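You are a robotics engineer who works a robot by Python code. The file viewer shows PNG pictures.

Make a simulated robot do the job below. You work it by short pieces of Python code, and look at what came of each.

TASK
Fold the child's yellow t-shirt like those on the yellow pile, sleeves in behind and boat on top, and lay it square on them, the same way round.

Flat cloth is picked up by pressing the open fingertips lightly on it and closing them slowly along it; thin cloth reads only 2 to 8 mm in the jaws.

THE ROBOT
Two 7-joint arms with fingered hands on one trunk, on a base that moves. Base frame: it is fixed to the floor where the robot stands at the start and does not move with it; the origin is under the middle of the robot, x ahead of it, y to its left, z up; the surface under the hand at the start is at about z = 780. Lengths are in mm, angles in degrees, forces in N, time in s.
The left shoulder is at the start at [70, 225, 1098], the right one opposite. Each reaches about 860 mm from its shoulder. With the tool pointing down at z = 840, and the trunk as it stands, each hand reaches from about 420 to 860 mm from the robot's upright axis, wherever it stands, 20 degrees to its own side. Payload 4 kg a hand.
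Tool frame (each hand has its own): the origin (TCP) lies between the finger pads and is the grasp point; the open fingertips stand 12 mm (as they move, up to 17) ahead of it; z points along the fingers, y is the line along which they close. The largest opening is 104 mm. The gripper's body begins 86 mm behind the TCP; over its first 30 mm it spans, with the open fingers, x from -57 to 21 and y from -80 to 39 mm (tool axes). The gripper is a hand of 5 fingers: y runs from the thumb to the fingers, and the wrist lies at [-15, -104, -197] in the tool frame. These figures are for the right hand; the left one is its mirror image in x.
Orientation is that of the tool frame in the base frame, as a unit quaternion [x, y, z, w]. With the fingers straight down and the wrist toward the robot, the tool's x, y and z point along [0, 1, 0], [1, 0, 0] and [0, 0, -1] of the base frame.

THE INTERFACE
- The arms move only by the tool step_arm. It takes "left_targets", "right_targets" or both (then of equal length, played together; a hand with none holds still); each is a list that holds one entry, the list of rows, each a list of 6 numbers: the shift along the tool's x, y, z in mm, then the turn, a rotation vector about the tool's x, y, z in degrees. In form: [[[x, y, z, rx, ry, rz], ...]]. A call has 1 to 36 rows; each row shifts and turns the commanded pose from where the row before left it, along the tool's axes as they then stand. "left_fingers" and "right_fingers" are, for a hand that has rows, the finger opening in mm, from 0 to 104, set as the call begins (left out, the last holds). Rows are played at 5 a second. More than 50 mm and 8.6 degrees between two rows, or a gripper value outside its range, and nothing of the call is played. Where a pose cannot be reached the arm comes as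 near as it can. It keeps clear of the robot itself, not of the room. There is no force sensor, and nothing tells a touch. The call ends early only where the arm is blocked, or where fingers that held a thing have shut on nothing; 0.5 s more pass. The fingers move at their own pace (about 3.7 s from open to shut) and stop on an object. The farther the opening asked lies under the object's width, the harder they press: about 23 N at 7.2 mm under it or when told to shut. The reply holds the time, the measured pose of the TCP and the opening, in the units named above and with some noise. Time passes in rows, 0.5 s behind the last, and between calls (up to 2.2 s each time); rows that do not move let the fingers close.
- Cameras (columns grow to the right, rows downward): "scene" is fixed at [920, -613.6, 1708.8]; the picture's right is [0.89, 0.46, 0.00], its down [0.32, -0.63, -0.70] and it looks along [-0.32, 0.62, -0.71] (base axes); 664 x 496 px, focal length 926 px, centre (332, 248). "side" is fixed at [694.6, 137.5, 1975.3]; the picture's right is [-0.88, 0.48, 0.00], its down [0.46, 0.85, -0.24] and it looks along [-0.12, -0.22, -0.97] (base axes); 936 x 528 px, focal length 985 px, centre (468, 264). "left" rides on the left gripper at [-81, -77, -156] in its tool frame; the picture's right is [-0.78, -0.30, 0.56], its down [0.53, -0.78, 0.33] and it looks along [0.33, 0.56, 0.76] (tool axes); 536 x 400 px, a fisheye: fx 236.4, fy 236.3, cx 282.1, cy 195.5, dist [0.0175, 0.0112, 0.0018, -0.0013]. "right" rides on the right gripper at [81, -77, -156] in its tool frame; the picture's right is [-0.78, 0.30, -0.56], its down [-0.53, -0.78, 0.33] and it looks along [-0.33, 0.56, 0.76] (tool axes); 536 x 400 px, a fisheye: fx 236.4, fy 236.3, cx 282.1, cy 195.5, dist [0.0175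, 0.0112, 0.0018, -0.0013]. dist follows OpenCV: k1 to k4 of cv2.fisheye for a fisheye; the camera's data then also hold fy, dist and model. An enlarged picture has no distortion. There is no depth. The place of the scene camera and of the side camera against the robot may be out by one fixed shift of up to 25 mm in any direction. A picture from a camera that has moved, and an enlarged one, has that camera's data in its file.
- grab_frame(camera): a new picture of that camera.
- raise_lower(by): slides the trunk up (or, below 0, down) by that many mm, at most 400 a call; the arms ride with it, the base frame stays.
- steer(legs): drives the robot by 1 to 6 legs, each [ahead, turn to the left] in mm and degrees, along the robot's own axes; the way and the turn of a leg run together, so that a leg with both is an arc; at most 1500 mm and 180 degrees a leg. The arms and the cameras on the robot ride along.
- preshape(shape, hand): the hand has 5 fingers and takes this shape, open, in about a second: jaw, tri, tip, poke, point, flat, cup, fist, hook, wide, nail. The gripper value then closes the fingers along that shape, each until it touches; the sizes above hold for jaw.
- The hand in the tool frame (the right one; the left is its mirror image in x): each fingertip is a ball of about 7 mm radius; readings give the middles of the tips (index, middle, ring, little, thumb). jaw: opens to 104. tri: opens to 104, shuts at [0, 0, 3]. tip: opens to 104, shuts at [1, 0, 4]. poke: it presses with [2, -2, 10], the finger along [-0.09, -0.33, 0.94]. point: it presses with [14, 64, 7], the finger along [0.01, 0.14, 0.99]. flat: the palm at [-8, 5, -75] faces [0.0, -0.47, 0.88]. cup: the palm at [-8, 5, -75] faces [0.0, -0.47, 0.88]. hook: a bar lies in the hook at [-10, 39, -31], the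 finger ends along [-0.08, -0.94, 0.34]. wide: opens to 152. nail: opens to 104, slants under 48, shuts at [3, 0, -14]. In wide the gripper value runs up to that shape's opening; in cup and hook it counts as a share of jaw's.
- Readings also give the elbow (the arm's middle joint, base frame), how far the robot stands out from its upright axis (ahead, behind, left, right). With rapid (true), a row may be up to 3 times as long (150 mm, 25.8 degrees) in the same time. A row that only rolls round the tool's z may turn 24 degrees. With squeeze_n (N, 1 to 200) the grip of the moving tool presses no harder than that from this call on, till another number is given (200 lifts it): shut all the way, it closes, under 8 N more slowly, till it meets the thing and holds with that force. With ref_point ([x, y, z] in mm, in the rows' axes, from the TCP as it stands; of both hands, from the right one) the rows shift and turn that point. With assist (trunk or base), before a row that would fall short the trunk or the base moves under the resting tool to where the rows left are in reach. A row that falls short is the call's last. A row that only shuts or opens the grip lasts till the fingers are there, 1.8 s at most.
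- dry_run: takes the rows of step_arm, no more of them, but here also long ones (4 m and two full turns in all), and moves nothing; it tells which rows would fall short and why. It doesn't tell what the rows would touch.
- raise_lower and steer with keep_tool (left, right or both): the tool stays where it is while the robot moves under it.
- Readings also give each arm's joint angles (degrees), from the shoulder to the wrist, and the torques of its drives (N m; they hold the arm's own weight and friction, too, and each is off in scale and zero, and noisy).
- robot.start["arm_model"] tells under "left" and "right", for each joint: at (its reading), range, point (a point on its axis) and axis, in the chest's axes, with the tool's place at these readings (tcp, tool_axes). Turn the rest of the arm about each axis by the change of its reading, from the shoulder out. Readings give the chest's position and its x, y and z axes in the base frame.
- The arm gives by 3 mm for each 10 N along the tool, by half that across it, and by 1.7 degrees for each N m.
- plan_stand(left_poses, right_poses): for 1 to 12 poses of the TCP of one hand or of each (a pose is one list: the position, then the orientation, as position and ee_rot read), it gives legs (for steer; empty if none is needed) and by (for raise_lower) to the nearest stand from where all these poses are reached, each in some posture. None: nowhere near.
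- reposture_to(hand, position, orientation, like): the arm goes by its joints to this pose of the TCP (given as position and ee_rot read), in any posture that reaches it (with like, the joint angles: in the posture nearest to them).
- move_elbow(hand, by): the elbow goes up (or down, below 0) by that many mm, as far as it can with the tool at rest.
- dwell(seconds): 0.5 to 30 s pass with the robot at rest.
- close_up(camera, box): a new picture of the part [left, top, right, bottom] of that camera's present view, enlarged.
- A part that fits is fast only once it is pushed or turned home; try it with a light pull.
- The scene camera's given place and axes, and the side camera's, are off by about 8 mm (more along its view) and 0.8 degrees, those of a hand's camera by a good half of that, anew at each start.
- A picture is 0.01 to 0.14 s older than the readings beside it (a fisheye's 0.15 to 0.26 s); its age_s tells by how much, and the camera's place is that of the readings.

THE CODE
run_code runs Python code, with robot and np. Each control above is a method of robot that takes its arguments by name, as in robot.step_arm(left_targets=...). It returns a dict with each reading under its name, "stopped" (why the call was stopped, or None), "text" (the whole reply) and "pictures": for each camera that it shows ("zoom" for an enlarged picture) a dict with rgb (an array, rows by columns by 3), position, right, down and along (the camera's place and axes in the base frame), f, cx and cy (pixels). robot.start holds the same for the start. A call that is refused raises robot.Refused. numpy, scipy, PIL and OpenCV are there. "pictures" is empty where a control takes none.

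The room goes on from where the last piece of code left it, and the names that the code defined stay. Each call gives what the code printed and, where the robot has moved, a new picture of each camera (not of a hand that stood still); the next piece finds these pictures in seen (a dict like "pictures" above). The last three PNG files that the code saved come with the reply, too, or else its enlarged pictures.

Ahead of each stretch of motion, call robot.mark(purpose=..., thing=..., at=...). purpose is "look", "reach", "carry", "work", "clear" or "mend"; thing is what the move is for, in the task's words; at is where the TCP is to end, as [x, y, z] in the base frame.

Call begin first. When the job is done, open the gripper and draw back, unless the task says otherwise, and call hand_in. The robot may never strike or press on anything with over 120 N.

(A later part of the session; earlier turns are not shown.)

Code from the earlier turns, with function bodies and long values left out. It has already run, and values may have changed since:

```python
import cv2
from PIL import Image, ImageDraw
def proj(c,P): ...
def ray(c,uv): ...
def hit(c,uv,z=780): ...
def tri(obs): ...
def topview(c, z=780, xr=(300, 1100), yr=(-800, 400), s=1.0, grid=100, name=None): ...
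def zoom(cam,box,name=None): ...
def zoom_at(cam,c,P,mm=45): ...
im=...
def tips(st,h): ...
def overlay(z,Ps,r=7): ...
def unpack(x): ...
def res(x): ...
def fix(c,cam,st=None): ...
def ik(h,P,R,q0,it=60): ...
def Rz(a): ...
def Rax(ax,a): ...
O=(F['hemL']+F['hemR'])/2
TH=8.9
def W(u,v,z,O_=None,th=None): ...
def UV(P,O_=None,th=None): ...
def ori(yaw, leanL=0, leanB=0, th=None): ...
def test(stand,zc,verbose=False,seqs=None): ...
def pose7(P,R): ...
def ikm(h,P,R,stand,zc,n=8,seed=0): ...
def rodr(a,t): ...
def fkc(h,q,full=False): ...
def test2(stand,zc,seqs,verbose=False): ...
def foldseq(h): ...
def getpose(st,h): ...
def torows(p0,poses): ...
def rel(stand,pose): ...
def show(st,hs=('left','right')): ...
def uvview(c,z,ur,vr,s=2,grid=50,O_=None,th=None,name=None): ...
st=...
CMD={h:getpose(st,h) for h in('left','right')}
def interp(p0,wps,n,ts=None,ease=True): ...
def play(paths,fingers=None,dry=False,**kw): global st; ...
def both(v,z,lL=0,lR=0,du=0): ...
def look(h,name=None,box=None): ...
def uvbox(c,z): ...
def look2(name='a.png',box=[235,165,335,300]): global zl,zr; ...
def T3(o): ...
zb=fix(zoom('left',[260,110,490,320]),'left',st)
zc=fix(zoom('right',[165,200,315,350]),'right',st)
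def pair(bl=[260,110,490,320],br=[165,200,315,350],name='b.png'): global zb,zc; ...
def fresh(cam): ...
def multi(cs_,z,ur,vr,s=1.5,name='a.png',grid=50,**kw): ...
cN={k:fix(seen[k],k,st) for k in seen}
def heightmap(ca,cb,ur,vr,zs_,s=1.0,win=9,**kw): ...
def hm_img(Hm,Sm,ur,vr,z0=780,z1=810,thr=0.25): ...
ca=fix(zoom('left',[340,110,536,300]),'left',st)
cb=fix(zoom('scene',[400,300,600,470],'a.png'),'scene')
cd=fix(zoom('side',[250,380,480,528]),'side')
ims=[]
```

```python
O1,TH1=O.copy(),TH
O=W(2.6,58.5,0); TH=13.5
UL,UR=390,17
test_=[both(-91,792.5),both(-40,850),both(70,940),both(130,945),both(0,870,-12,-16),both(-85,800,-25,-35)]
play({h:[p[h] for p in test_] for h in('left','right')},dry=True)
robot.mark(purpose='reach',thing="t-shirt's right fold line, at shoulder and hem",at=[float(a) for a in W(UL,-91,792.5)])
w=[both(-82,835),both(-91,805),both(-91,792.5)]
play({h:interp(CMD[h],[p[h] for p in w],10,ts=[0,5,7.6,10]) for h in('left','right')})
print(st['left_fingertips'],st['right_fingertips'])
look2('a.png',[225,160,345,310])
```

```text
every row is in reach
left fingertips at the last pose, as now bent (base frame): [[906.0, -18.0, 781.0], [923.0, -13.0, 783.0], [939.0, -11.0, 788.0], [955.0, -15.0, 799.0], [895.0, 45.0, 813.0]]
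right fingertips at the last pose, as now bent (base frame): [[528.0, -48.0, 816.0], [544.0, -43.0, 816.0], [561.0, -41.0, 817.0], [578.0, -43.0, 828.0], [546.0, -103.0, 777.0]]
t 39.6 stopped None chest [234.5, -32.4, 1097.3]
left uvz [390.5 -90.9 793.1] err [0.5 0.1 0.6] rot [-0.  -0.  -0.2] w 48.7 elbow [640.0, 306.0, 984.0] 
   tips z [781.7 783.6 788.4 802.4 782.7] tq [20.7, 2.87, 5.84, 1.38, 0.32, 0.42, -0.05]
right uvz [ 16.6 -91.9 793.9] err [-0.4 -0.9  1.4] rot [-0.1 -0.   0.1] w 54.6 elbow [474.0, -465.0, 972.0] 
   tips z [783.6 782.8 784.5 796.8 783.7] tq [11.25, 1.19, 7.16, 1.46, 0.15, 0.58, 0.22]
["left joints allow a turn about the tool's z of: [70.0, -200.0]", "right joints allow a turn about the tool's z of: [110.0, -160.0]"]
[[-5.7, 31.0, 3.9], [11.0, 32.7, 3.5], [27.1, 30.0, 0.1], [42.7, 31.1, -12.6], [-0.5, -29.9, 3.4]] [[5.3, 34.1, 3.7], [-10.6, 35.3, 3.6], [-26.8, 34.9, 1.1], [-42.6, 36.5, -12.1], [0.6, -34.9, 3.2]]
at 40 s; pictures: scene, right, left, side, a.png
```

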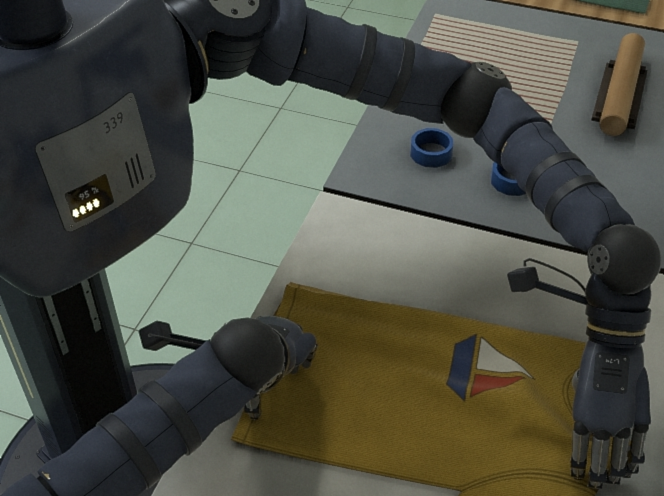

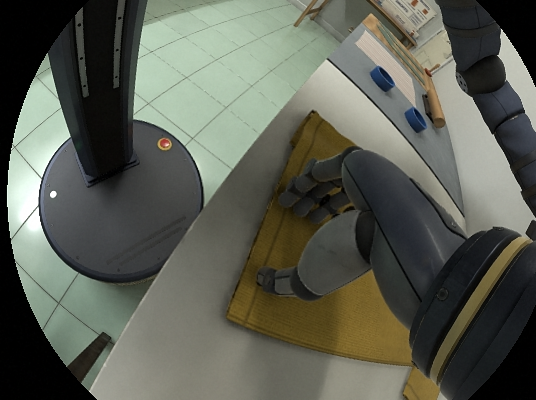

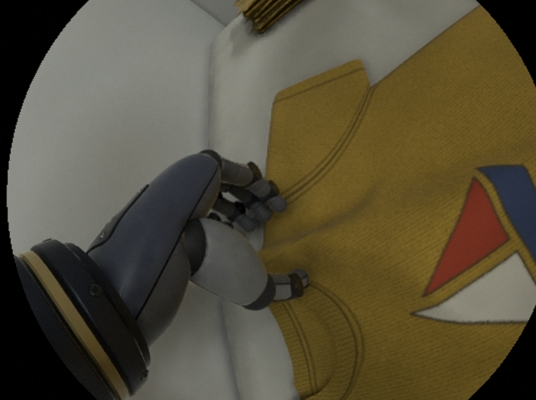

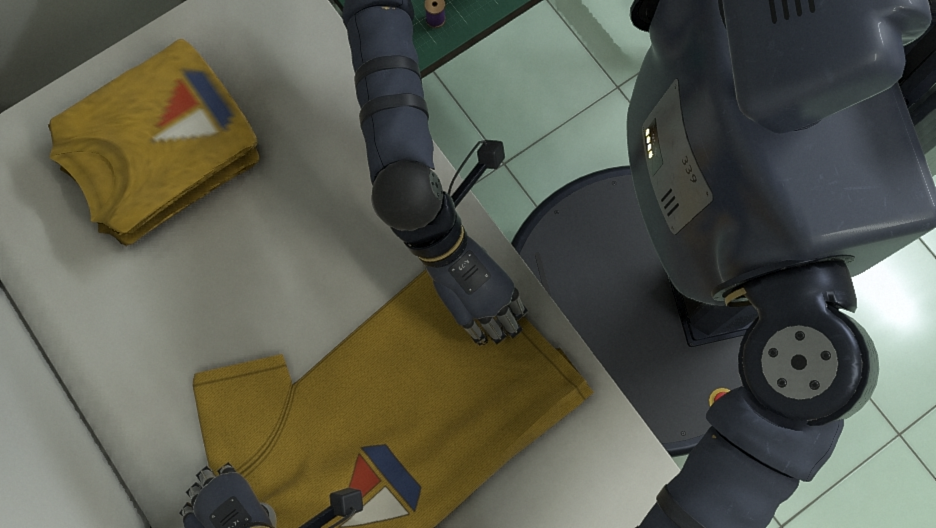

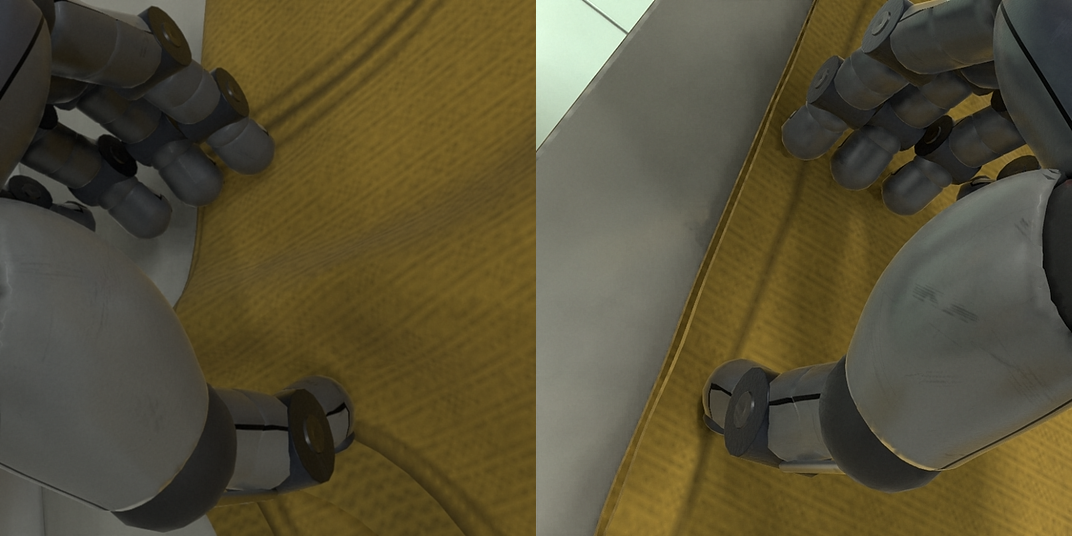

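```python
robot.mark(purpose='reach',thing="t-shirt's right fold line, at shoulder and hem",at=[float(a) for a in W(UL,-91,792)])
tg={'left':both(-91,792.0)['left'],'right':both(-91,792.6)['right']}
play({h:[tg[h]]*10 for h in tg},0)
def gap(h):
    t=np.array(st[h+'_fingertips']); return np.linalg.norm(t[:2]-t[4],axis=1)
print(st['left_fingertips'],st['right_fingertips'],gap('left'),gap('right'))
look2('a.png',[245,200,325,280])
```

```text
t 44.5 stopped None chest [234.0, -32.4, 1097.3]
left uvz [390.  -90.7 794.6] err [0.  0.3 2.6] rot [-0.   0.1 -0.1] w 4.2 elbow [640.0, 306.0, 984.0] 
   tips z [783.3 784.7 790.  804.2 788. ] tq [19.74, 3.21, 5.3, 1.12, 0.07, 0.38, -0.03]
right uvz [ 16.5 -92.1 794.4] err [-0.5 -1.1  1.8] rot [0.1 0.  0.1] w 0.0 elbow [474.0, -465.0, 972.0] 
   tips z [782.8 783.6 785.6 796.6 785. ] tq [10.95, 0.63, 6.46, 1.56, 0.21, 0.48, 0.2]
["left joints allow a turn about the tool's z of: [70.0, -200.0]", "right joints allow a turn about the tool's z of: [110.0, -160.0]"]
[[-3.2, 13.3, 4.0], [10.8, 9.9, 3.9], [28.6, 2.9, 0.1], [42.5, 5.2, -12.9], [-1.4, -2.2, -0.5]] [[6.3, 4.0, 4.9], [-10.1, 5.3, 3.3], [-28.2, 0.2, 0.3], [-43.4, 2.2, -11.5], [-0.2, -11.1, 2.4]] [16.2 17.7] [16.6 19.2]
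at 45 s; pictures: scene, right, left, side, a.png
```

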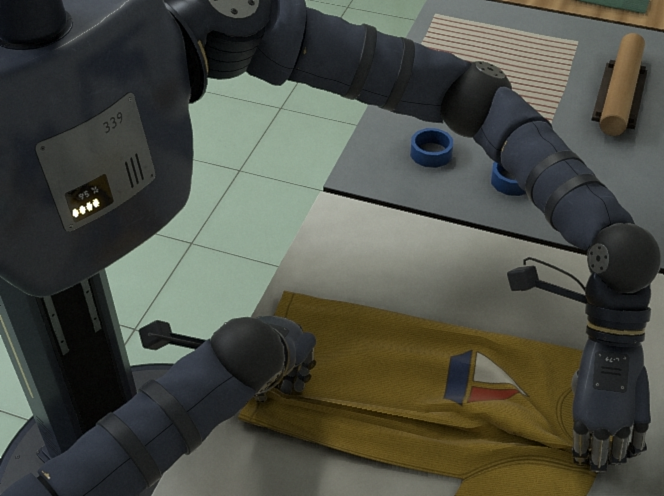

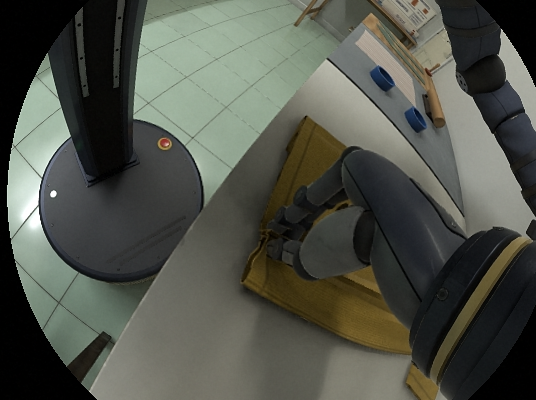

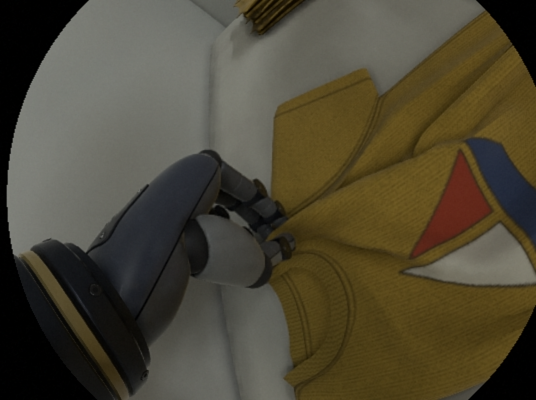

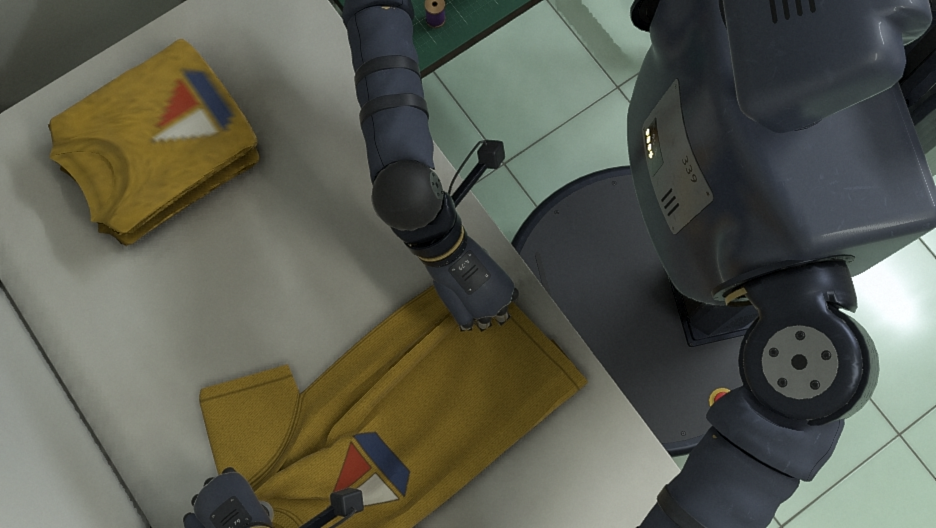

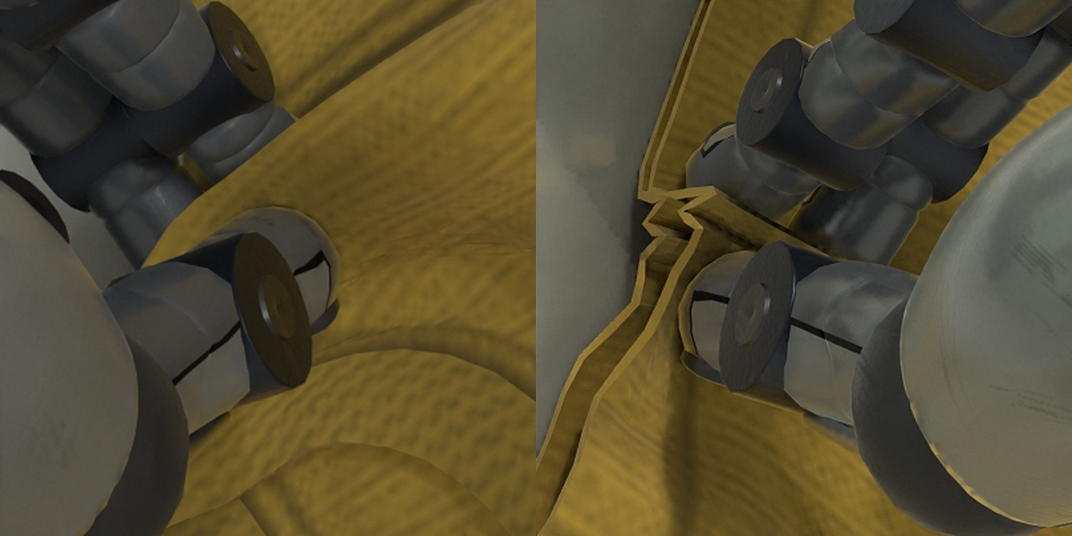

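```python
robot.mark(purpose='work',thing="t-shirt's right side and sleeve, folded behind",at=[float(a) for a in W(UL,60,945)])
w=[both(-89,808,du=-0.5),both(-62,848,du=-1)]
play({h:interp(CMD[h],[p[h] for p in w],7) for h in('left','right')})
print(st['left_fingertips'],st['right_fingertips'],gap('left'),gap('right'))
look2('a.png',[225,185,335,295])
```

```text
t 46.3 stopped None chest [234.8, -32.3, 1097.6]
left uvz [389.5 -61.2 847.8] err [ 0.5  0.8 -0.2] rot [-0.  -0.  -0.2] w 4.0 elbow [633.0, 332.0, 1006.0] 
   tips z [836.5 838.  843.2 857.3 841.2] tq [21.86, 3.18, 6.78, 1.15, 0.58, 0.5, -0.04]
right uvz [ 17.5 -63.2 847.6] err [-0.5 -1.2 -0.4] rot [0.1 0.1 0.1] w 0.0 elbow [501.0, -445.0, 999.0] 
   tips z [836.  836.7 838.8 849.7 838.2] tq [12.12, 0.23, 8.62, 1.4, 0.47, 0.94, 0.2]
["left joints allow a turn about the tool's z of: [100.0, -210.0]", "right joints allow a turn about the tool's z of: [160.0, -170.0]"]
[[-3.2, 13.3, 4.0], [10.8, 9.3, 3.8], [28.6, 2.9, 0.1], [42.5, 5.2, -12.9], [-1.4, -2.2, -0.5]] [[6.3, 4.0, 4.9], [-10.1, 5.3, 3.3], [-28.2, 0.2, 0.3], [-43.4, 2.2, -11.5], [-0.2, -11.1, 2.4]] [16.2 17.3] [16.6 19.2]
at 46 s; pictures: scene, right, left, side, a.png
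```

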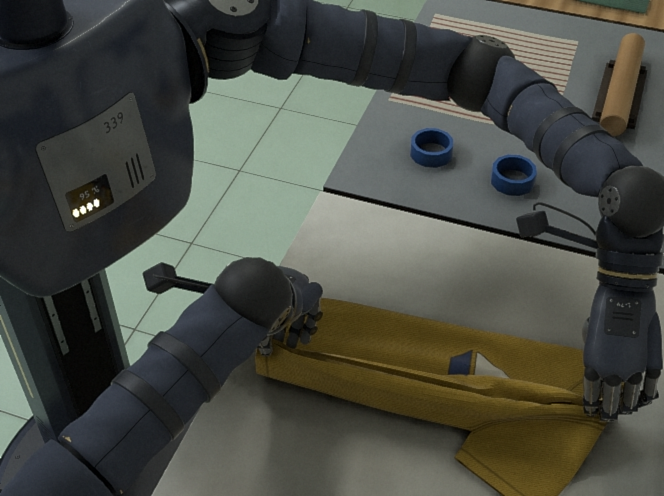

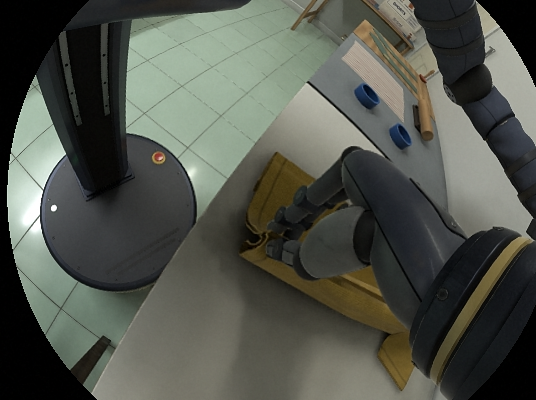

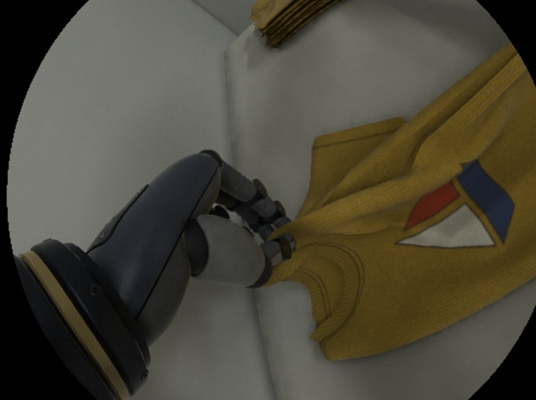

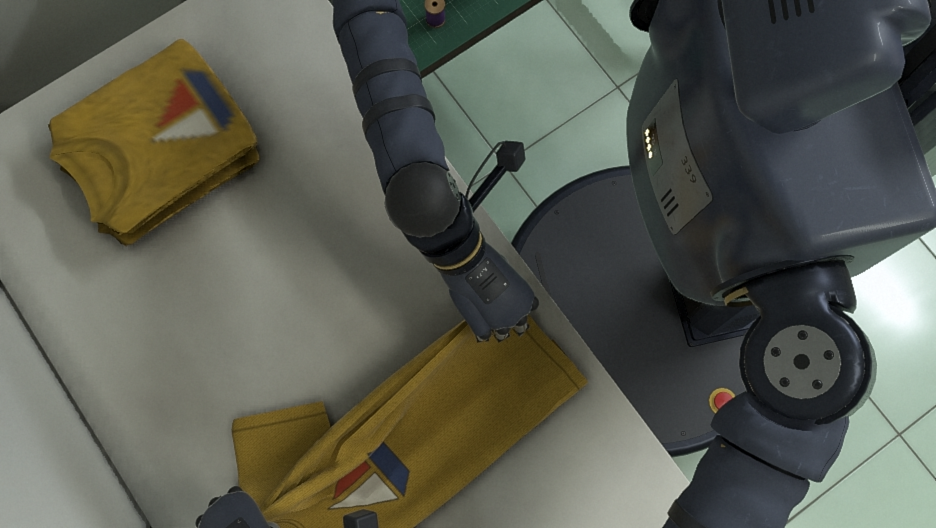

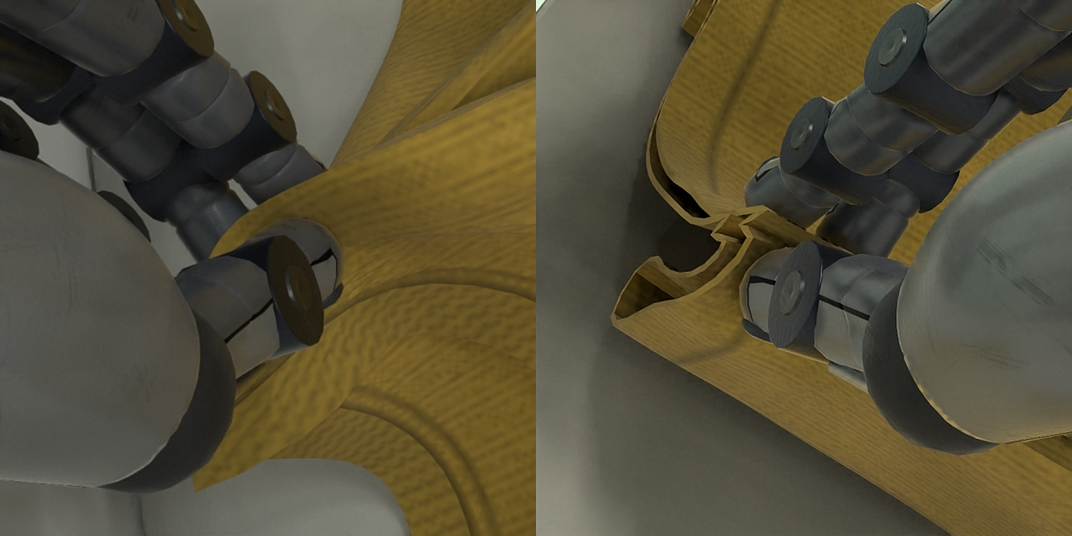

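```python
robot.mark(purpose='work',thing="t-shirt's right side and sleeve, folded behind",at=[float(a) for a in W(UL,50,952)])
w=[both(-10,900,du=-0.5),both(50,952,du=0)]
play({h:interp(CMD[h],[p[h] for p in w],11) for h in('left','right')})
print(gap('left'),gap('right'))
za=fix(zoom('scene',[230,230,664,496],'a.png'),'scene')
pair([260,110,490,320],[185,180,315,310],'b.png')
zd=fix(zoom('side',[180,300,620,528],'c.png'),'side')
```

```text
t 49.7 stopped None chest [234.9, -32.3, 1097.6]
left uvz [390.5  50.  952.4] err [0.5 0.  0.4] rot [ 0.1 -0.  -0.2] w 4.0 elbow [594.0, 398.0, 1053.0] 
   tips z [941.1 942.5 947.8 961.9 945.8] tq [18.1, 3.32, 6.64, 0.53, 0.53, 0.58, -0.01]
right uvz [ 17.   49.9 951.4] err [-0.  -0.1 -0.6] rot [0.1 0.1 0.1] w 0.0 elbow [561.0, -338.0, 1061.0] 
   tips z [939.8 940.5 942.6 953.5 942. ] tq [12.03, -0.87, 8.75, -0.41, 0.21, 1.01, 0.27]
["left joints allow a turn about the tool's z of: [130.0, -210.0]", "right joints allow a turn about the tool's z of: [70.0, -70.0]"]
[16.2 17.3] [16.6 19.2]
at 50 s; pictures: scene, right, left, side, a.png, b.png, c.png
```

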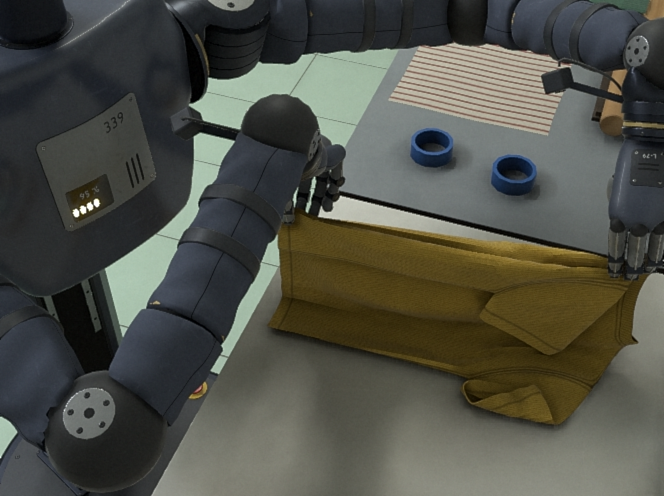

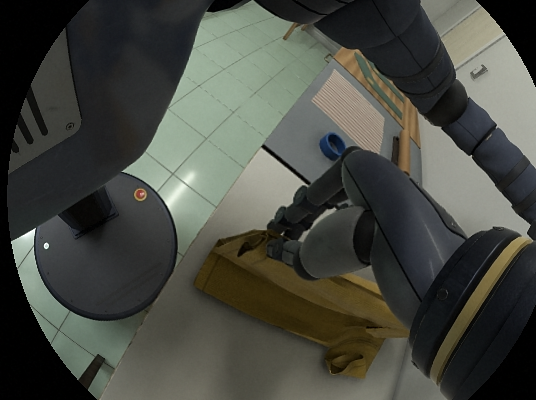

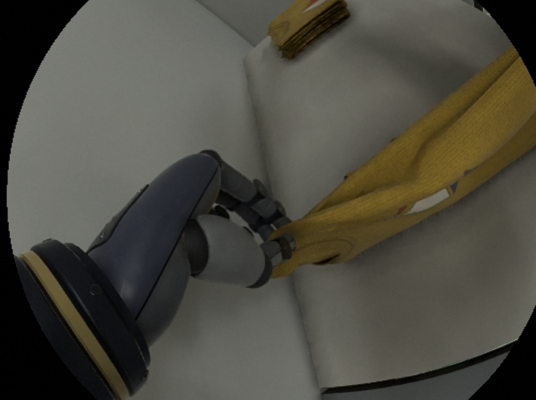

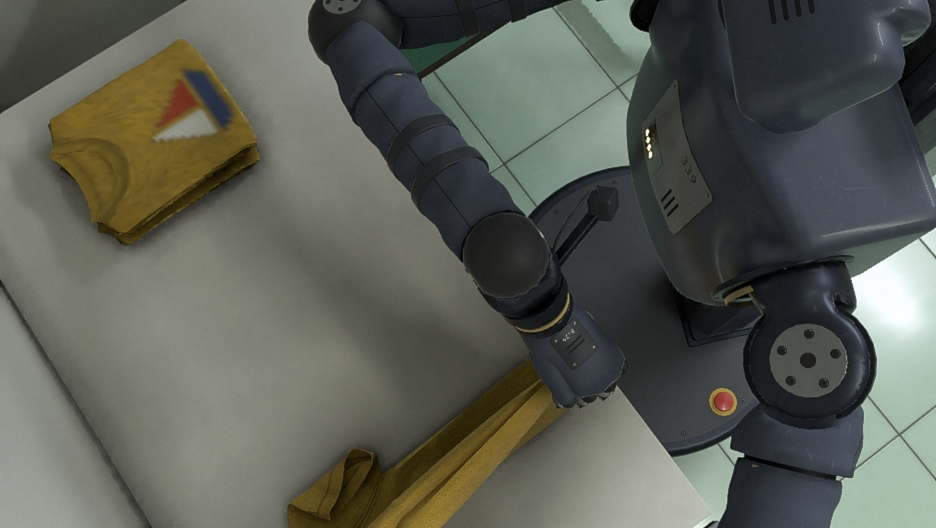

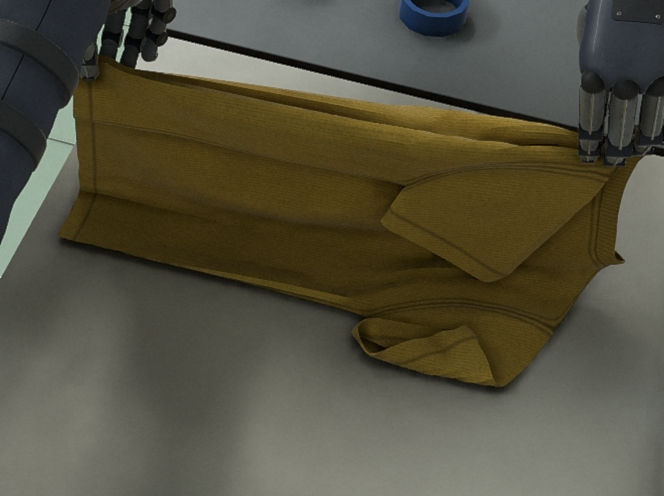

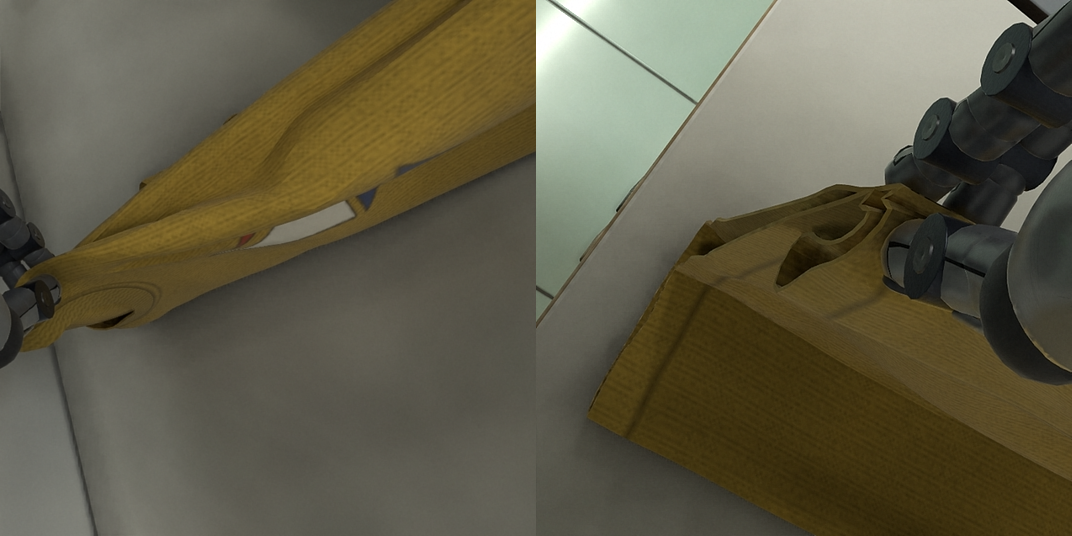

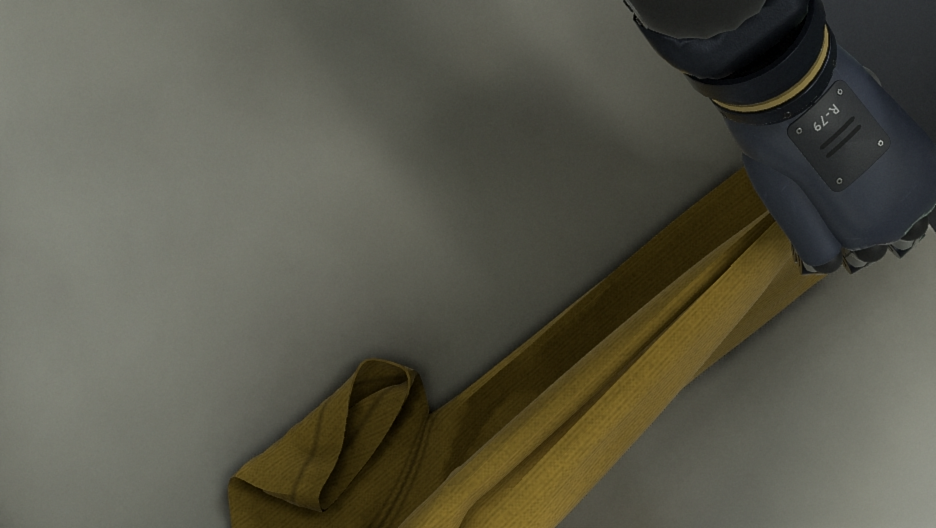

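```python
print('flap hem corner',UV(hit(za,(59,237),783)),UV(hit(zc,(588-536+536-536+0,415),783)) if False else UV(hit(zc,(52,415),783)))
print('crease',UV(hit(za,(503,386),785)),UV(hit(za,(352,333),790)),'cuff tip',T3([(za,(467,326)),(zd,(320,510))]))
for z in(800,820,840): print('2nd sleeve tip if z',z,UV(hit(za,(490,281),z)))
w=[both(15,995),both(-15,1040)]
play({h:[p[h] for p in w+[both(30,1010),both(85,955)]] for h in('left','right')},dry=True)
robot.mark(purpose='mend',thing="t-shirt's left cuff, doubled back",at=[float(a) for a in W(UL,-15,1040)])
play({h:interp(CMD[h],[p[h] for p in w],8) for h in('left','right')})
print(gap('left'),gap('right'))
za=fix(zoom('scene',[230,200,664,496],'a.png'),'scene')
```

```text
flap hem corner [ -5.5   4.8 783. ] [ -4.7   2.7 783. ]
crease [361.2 -58.7 785. ] [243.7 -40.3 790. ] cuff tip (array([329.4, -18.4, 796.9]), [0.2, 0.2])
2nd sleeve tip if z 800 [343.  27. 800.]
2nd sleeve tip if z 820 [340.8  10.8 820. ]
2nd sleeve tip if z 840 [338.6  -5.5 840. ]
every row is in reach
left fingertips at the last pose, as now bent (base frame): [[863.0, 164.0, 950.0], [877.0, 172.0, 952.0], [891.0, 181.0, 958.0], [905.0, 183.0, 971.0], [861.0, 179.0, 955.0]]
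right fingertips at the last pose, as now bent (base frame): [[493.0, 92.0, 950.0], [509.0, 97.0, 950.0], [528.0, 96.0, 953.0], [542.0, 102.0, 964.0], [503.0, 78.0, 951.0]]
t 51.9 stopped None chest [234.8, -32.6, 1097.1]
left uvz [ 389.8  -15.  1039.9] err [-0.2  0.  -0.1] rot [ 0.1 -0.1 -0.2] w 4.0 elbow [643.0, 342.0, 1086.0] 
   tips z [1028.6 1030.  1035.2 1049.3 1033.3] tq [20.34, 1.69, 6.11, 0.68, 0.37, 0.67, 0.01]
right uvz [  17.1  -15.2 1039.6] err [ 0.1 -0.2 -0.4] rot [0.1 0.  0.1] w 0.0 elbow [550.0, -383.0, 1103.0] 
   tips z [1028.  1028.8 1030.8 1041.8 1030.2] tq [12.9, -0.09, 8.18, -1.36, 0.32, 0.92, 0.27]
["left joints allow a turn about the tool's z of: [60.0, -200.0]", "right joints allow a turn about the tool's z of: [150.0, -110.0]"]
[16.2 17.3] [16.6 19.2]
at 52 s; pictures: scene, right, left, side, a.png
```

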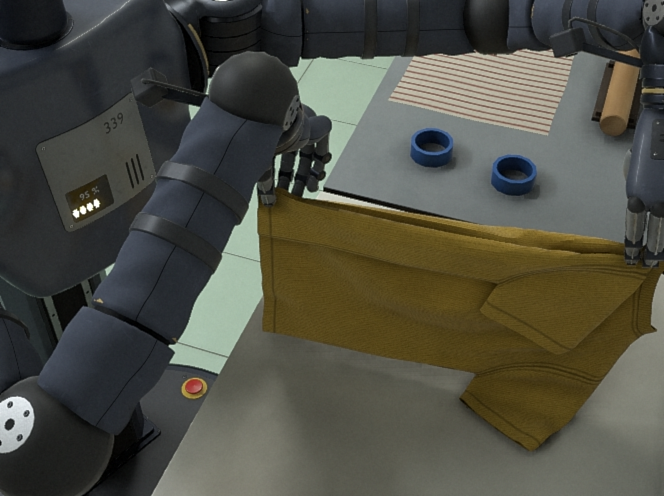

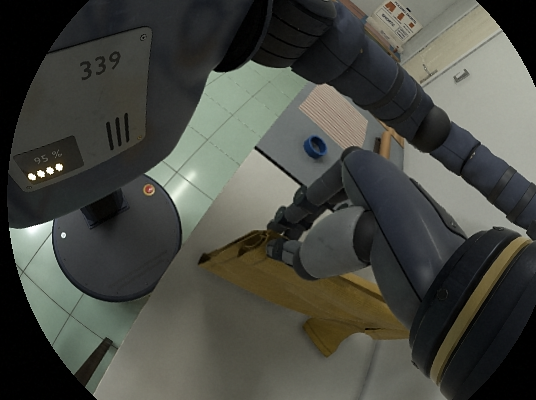

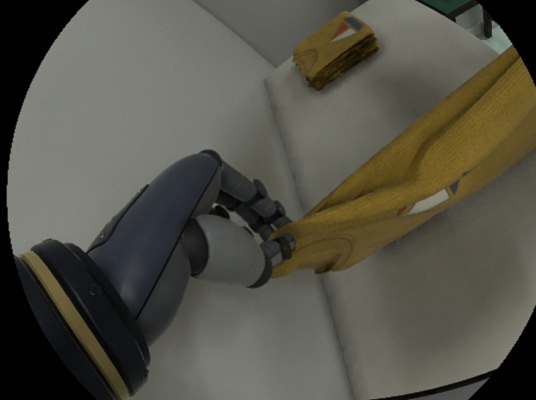

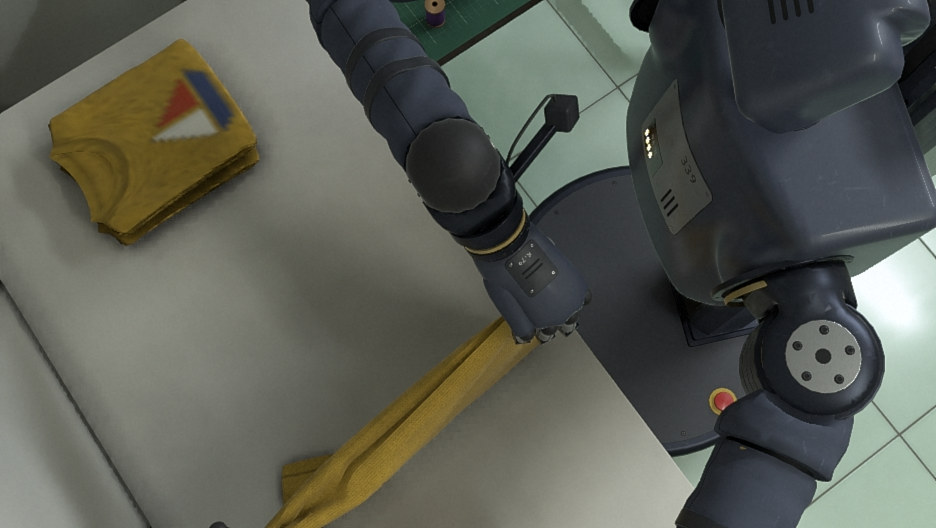

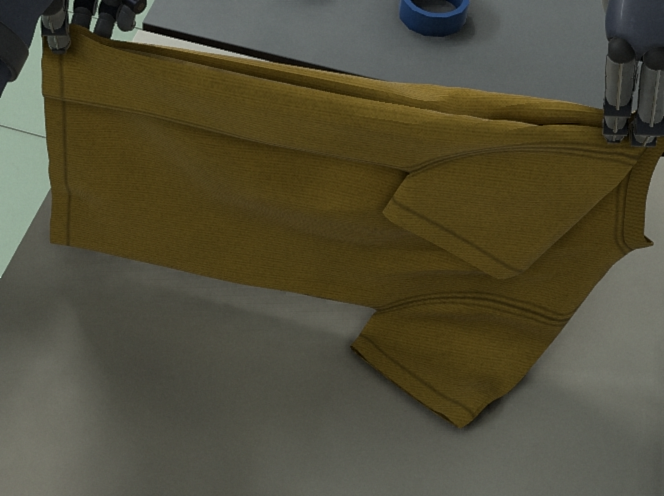

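```python
w=[both(8,1019),both(50,997),both(82,972),both(96,950)]
robot.mark(purpose='mend',thing="t-shirt's left sleeve, laid flat again",at=[float(a) for a in W(UL,96,950)])
play({h:interp(CMD[h],[p[h] for p in w],11) for h in('left','right')})
print(gap('left'),gap('right'))
za=fix(zoom('scene',[230,170,664,466],'a.png'),'scene')
pair([260,110,490,320],[185,180,315,310],'b.png')
```

```text
t 54.5 stopped None chest [234.9, -32.1, 1097.7]
left uvz [390.4  96.6 950.3] err [0.4 0.6 0.3] rot [-0.  -0.  -0.1] w 4.0 elbow [568.0, 422.0, 1061.0] 
   tips z [939.  940.5 945.7 959.8 943.7] tq [15.54, 4.51, 6.63, 0.42, 0.72, 0.6, -0.04]
right uvz [ 16.3  96.2 949.9] err [-0.7  0.2 -0.1] rot [0.1 0.1 0.1] w 0.0 elbow [566.0, -305.0, 1142.0] 
   tips z [938.3 939.  941.1 952.  940.5] tq [10.95, 2.07, 8.92, -1.01, 0.2, 1.11, 0.28]
["left joints allow a turn about the tool's z of: [130.0, -210.0]", "right joints allow a turn about the tool's z of: [60.0, -50.0]"]
[16.2 17.3] [16.6 19.2]
at 55 s; pictures: scene, right, left, side, a.png, b.png
```

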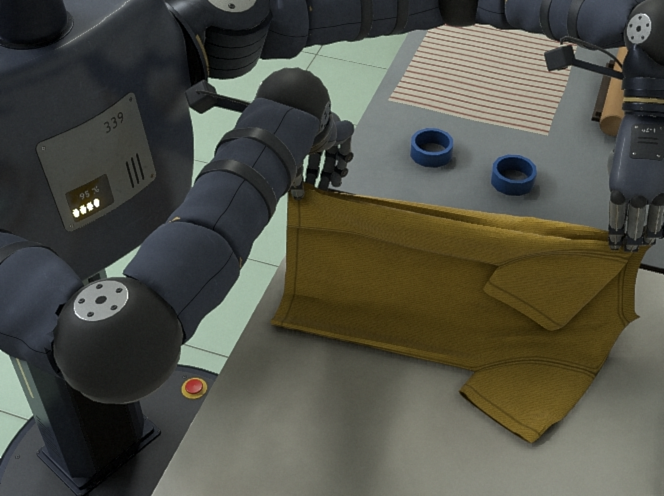

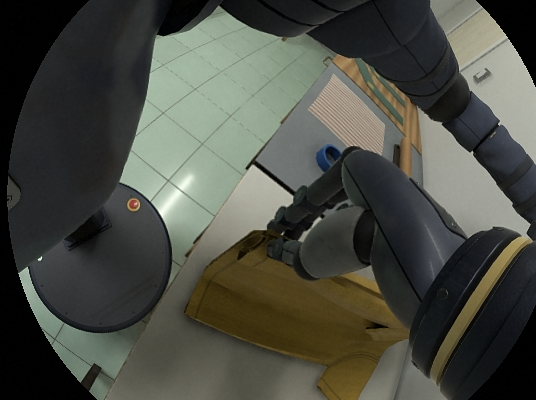

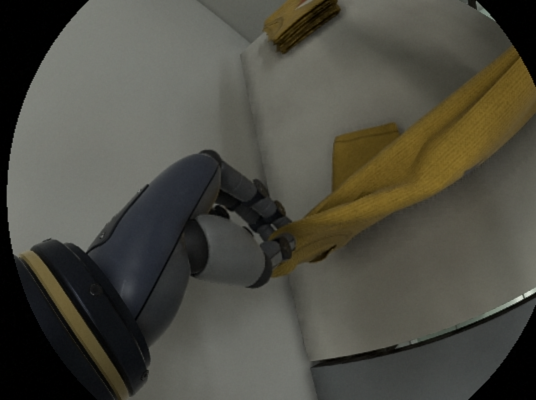

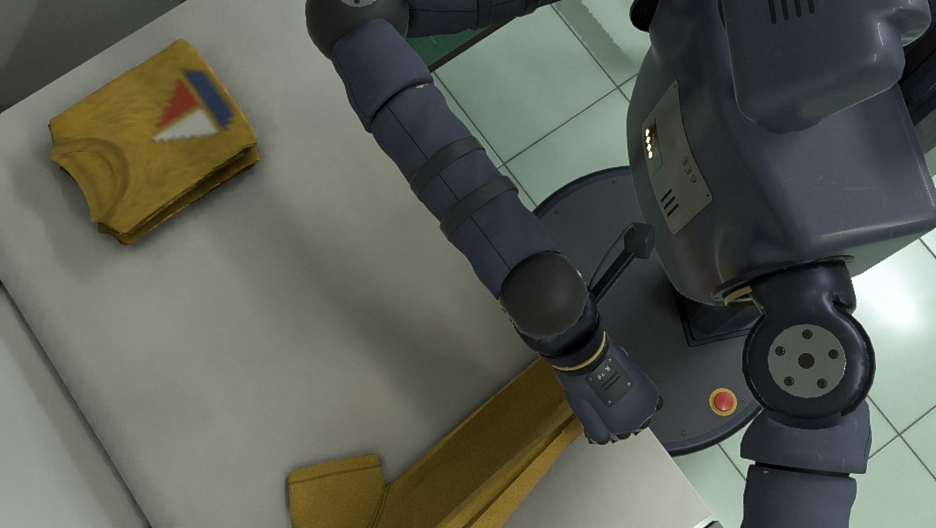

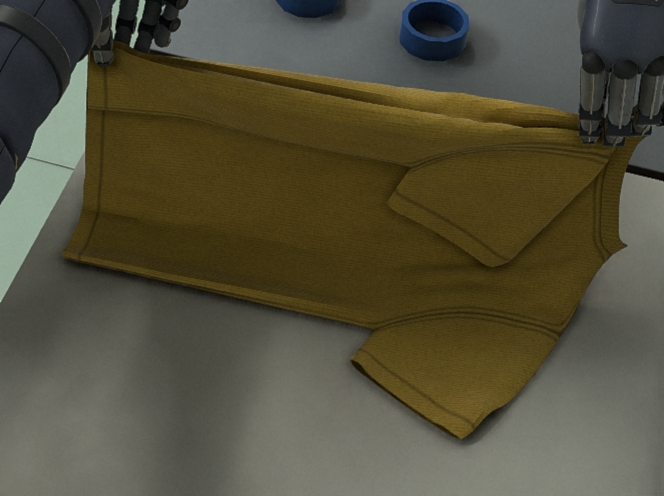

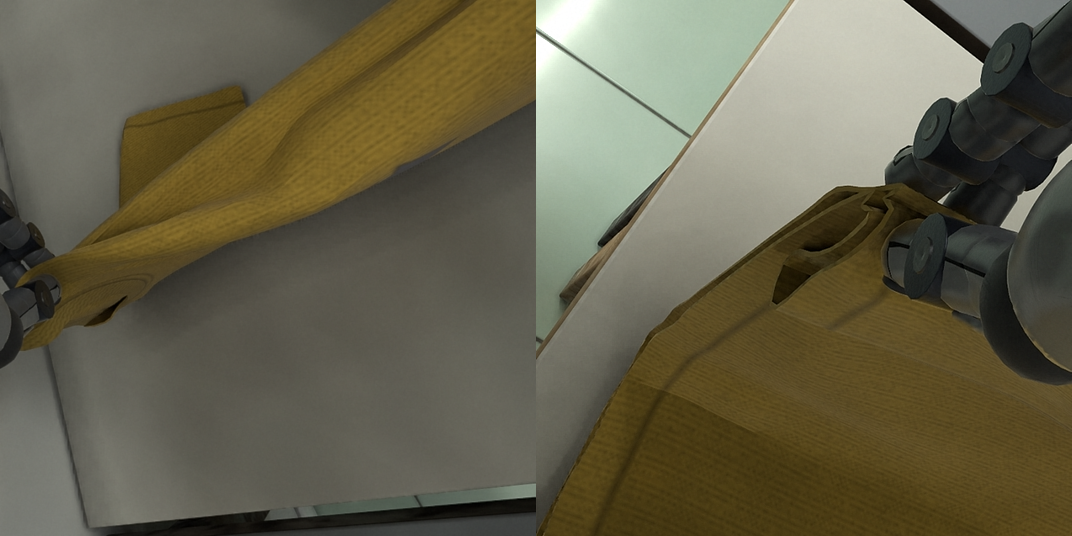

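```python
print('flap hem corner',UV(hit(za,(64,256),783)),'armpit',UV(hit(za,(373,328),783)),'tip',UV(hit(za,(463,439),783)))
w=[both(62,940,-3,-4),both(30,910,-8,-11),both(2,876,-13,-18)]
play({h:[p[h] for p in w+[both(-25,846,-18,-25),both(-68,800,-25,-35)]] for h in('left','right')},dry=True)
robot.mark(purpose='work',thing="t-shirt's right side and sleeve, folded behind",at=[float(a) for a in W(UL,-68,800)])
play({h:interp(CMD[h],[p[h] for p in w],11) for h in('left','right')})
print(gap('left'),gap('right'))
za=fix(zoom('scene',[230,220,664,496],'a.png'),'scene')
pair([260,110,490,320],[185,180,315,310],'b.png')
```

```text
flap hem corner [ -3.   11.2 783. ] armpit [256.1  -3.3 783. ] tip [334.2 -89.6 783. ]
every row is in reach
left fingertips at the last pose, as now bent (base frame): [[899.0, 19.0, 790.0], [913.0, 26.0, 794.0], [928.0, 33.0, 801.0], [943.0, 30.0, 813.0], [897.0, 30.0, 801.0]]
right fingertips at the last pose, as now bent (base frame): [[529.0, -55.0, 798.0], [544.0, -51.0, 799.0], [563.0, -53.0, 798.0], [580.0, -54.0, 808.0], [538.0, -67.0, 790.0]]
t 58.0 stopped None chest [234.9, -32.6, 1097.6]
left uvz [390.3   2.6 875.6] err [ 0.3  0.6 -0.4] rot [ 0.2 -0.1 -0.1] w 4.0 elbow [632.0, 347.0, 1034.0] 
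   tips z [860.5 863.7 870.3 883.6 869.2] tq [21.18, 3.03, 6.58, 0.86, 0.26, 0.46, -0.05]
right uvz [ 16.3   1.4 875.6] err [-0.7 -0.6 -0.4] rot [0.2 0.2 0.3] w 0.0 elbow [509.0, -444.0, 1020.0] 
   tips z [865.8 865.2 866.8 877.7 862.5] tq [12.17, -0.67, 8.53, 1.67, 0.46, 1.1, 0.33]
["left joints allow a turn about the tool's z of: [120.0, -210.0]", "right joints allow a turn about the tool's z of: [160.0, -170.0]"]
[16.6 18.4] [18.1 20.3]
at 58 s; pictures: scene, right, left, side, a.png, b.png
```

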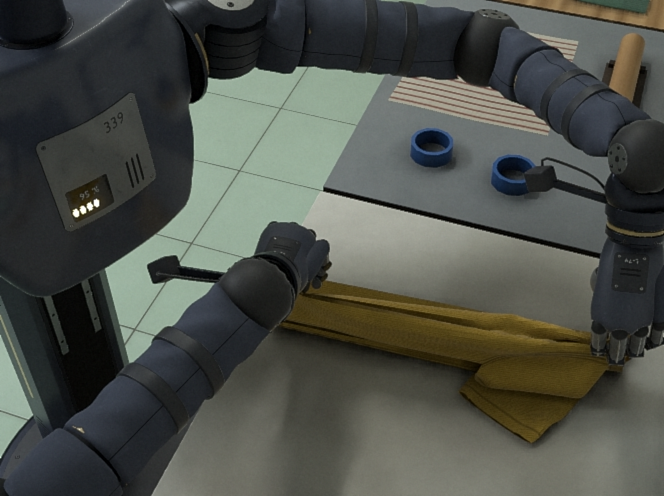

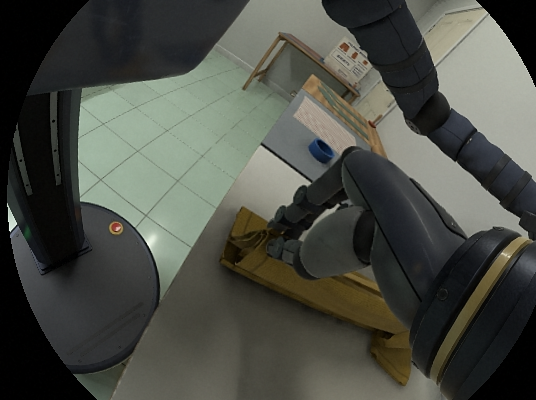

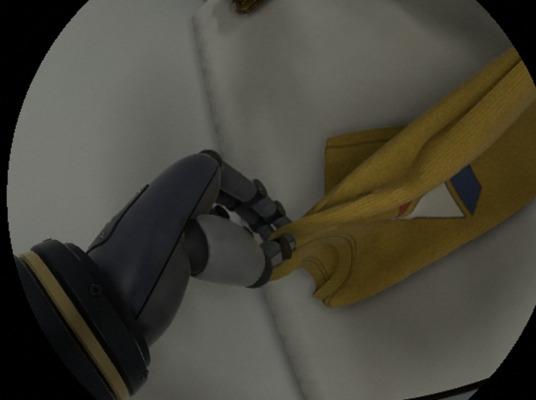

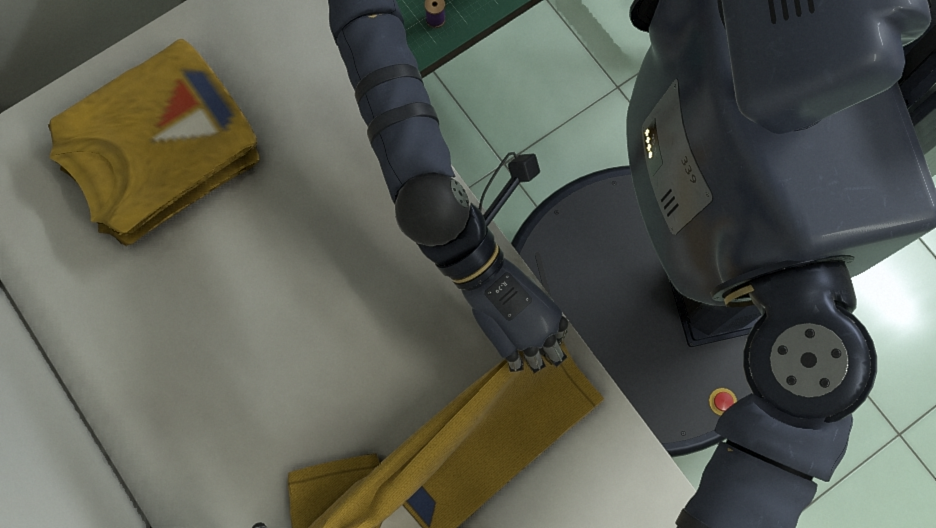

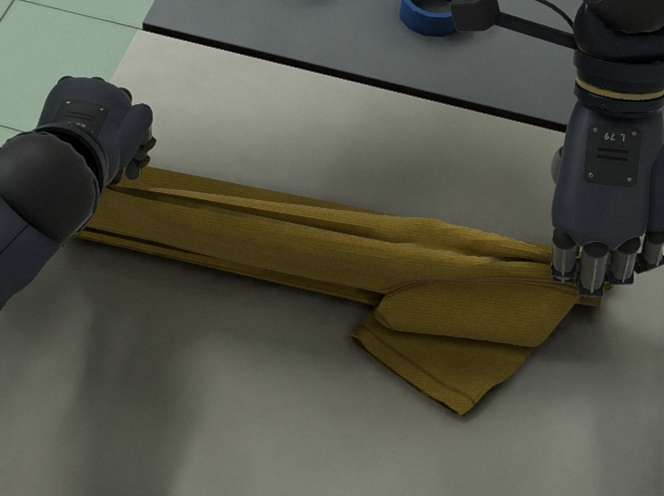

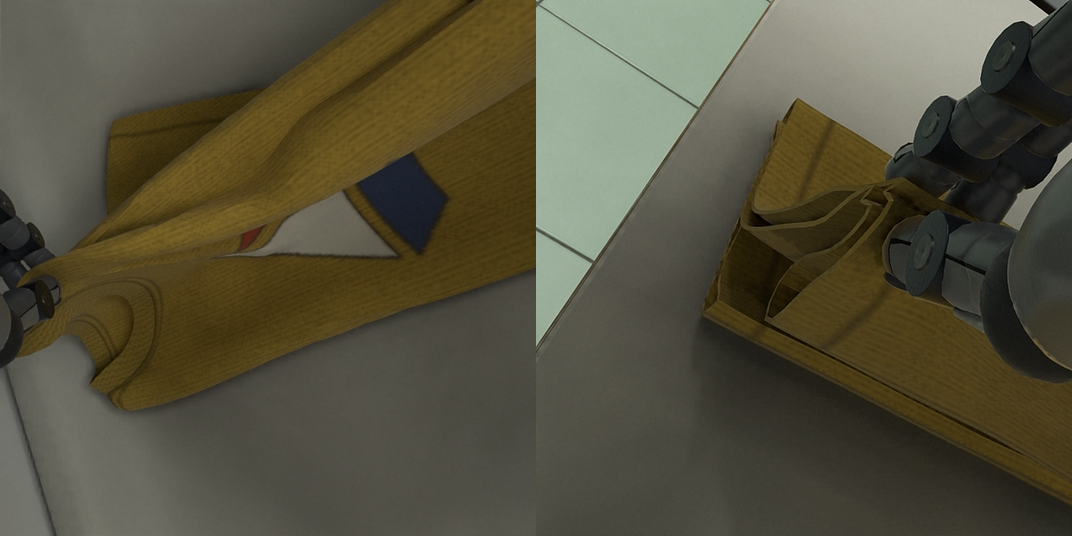

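```python
print('left edge hem',UV(hit(zc,(261,99),790)),UV(hit(zc,(345,148),790)),'seam',UV(hit(zc,(167,314),783)))
for p in [(128,410),(250,365),(400,310),(530,269)]: print('left edge',UV(hit(zb,p,790)))
print('collar tip L',UV(hit(zb,(91,383),797)),'sail corner',UV(hit(zb,(399,257),797)),'hull corner',UV(hit(zb,(419,254),797)))
print('sleeve tip',UV(hit(za,(463,414),783)),'pit',UV(hit(za,(373,305),783)))
cN={k:fix(seen[k],k,st) for k in seen}
multi([cN['left'],cN['side']],790,(-40,480),(-130,150),s=2,name='a.png',grid=25)
```

```text
left edge hem [  1.3  97.  790. ] [ 37.4  96.2 790. ] seam [ -1.8  10.6 783. ]
left edge [421.4  79.3 790. ]
left edge [341.6  81.  790. ]
left edge [269.7  82.7 790. ]
left edge [224.1  86.  790. ]
collar tip L [433.6  55.7 797. ] sail corner [257.3  61.4 797. ] hull corner [250.7  63.6 797. ]
sleeve tip [334.1 -89.  783. ] pit [256.2  -4.6 783. ]
at 58 s; pictures: _t.png, a.png
```

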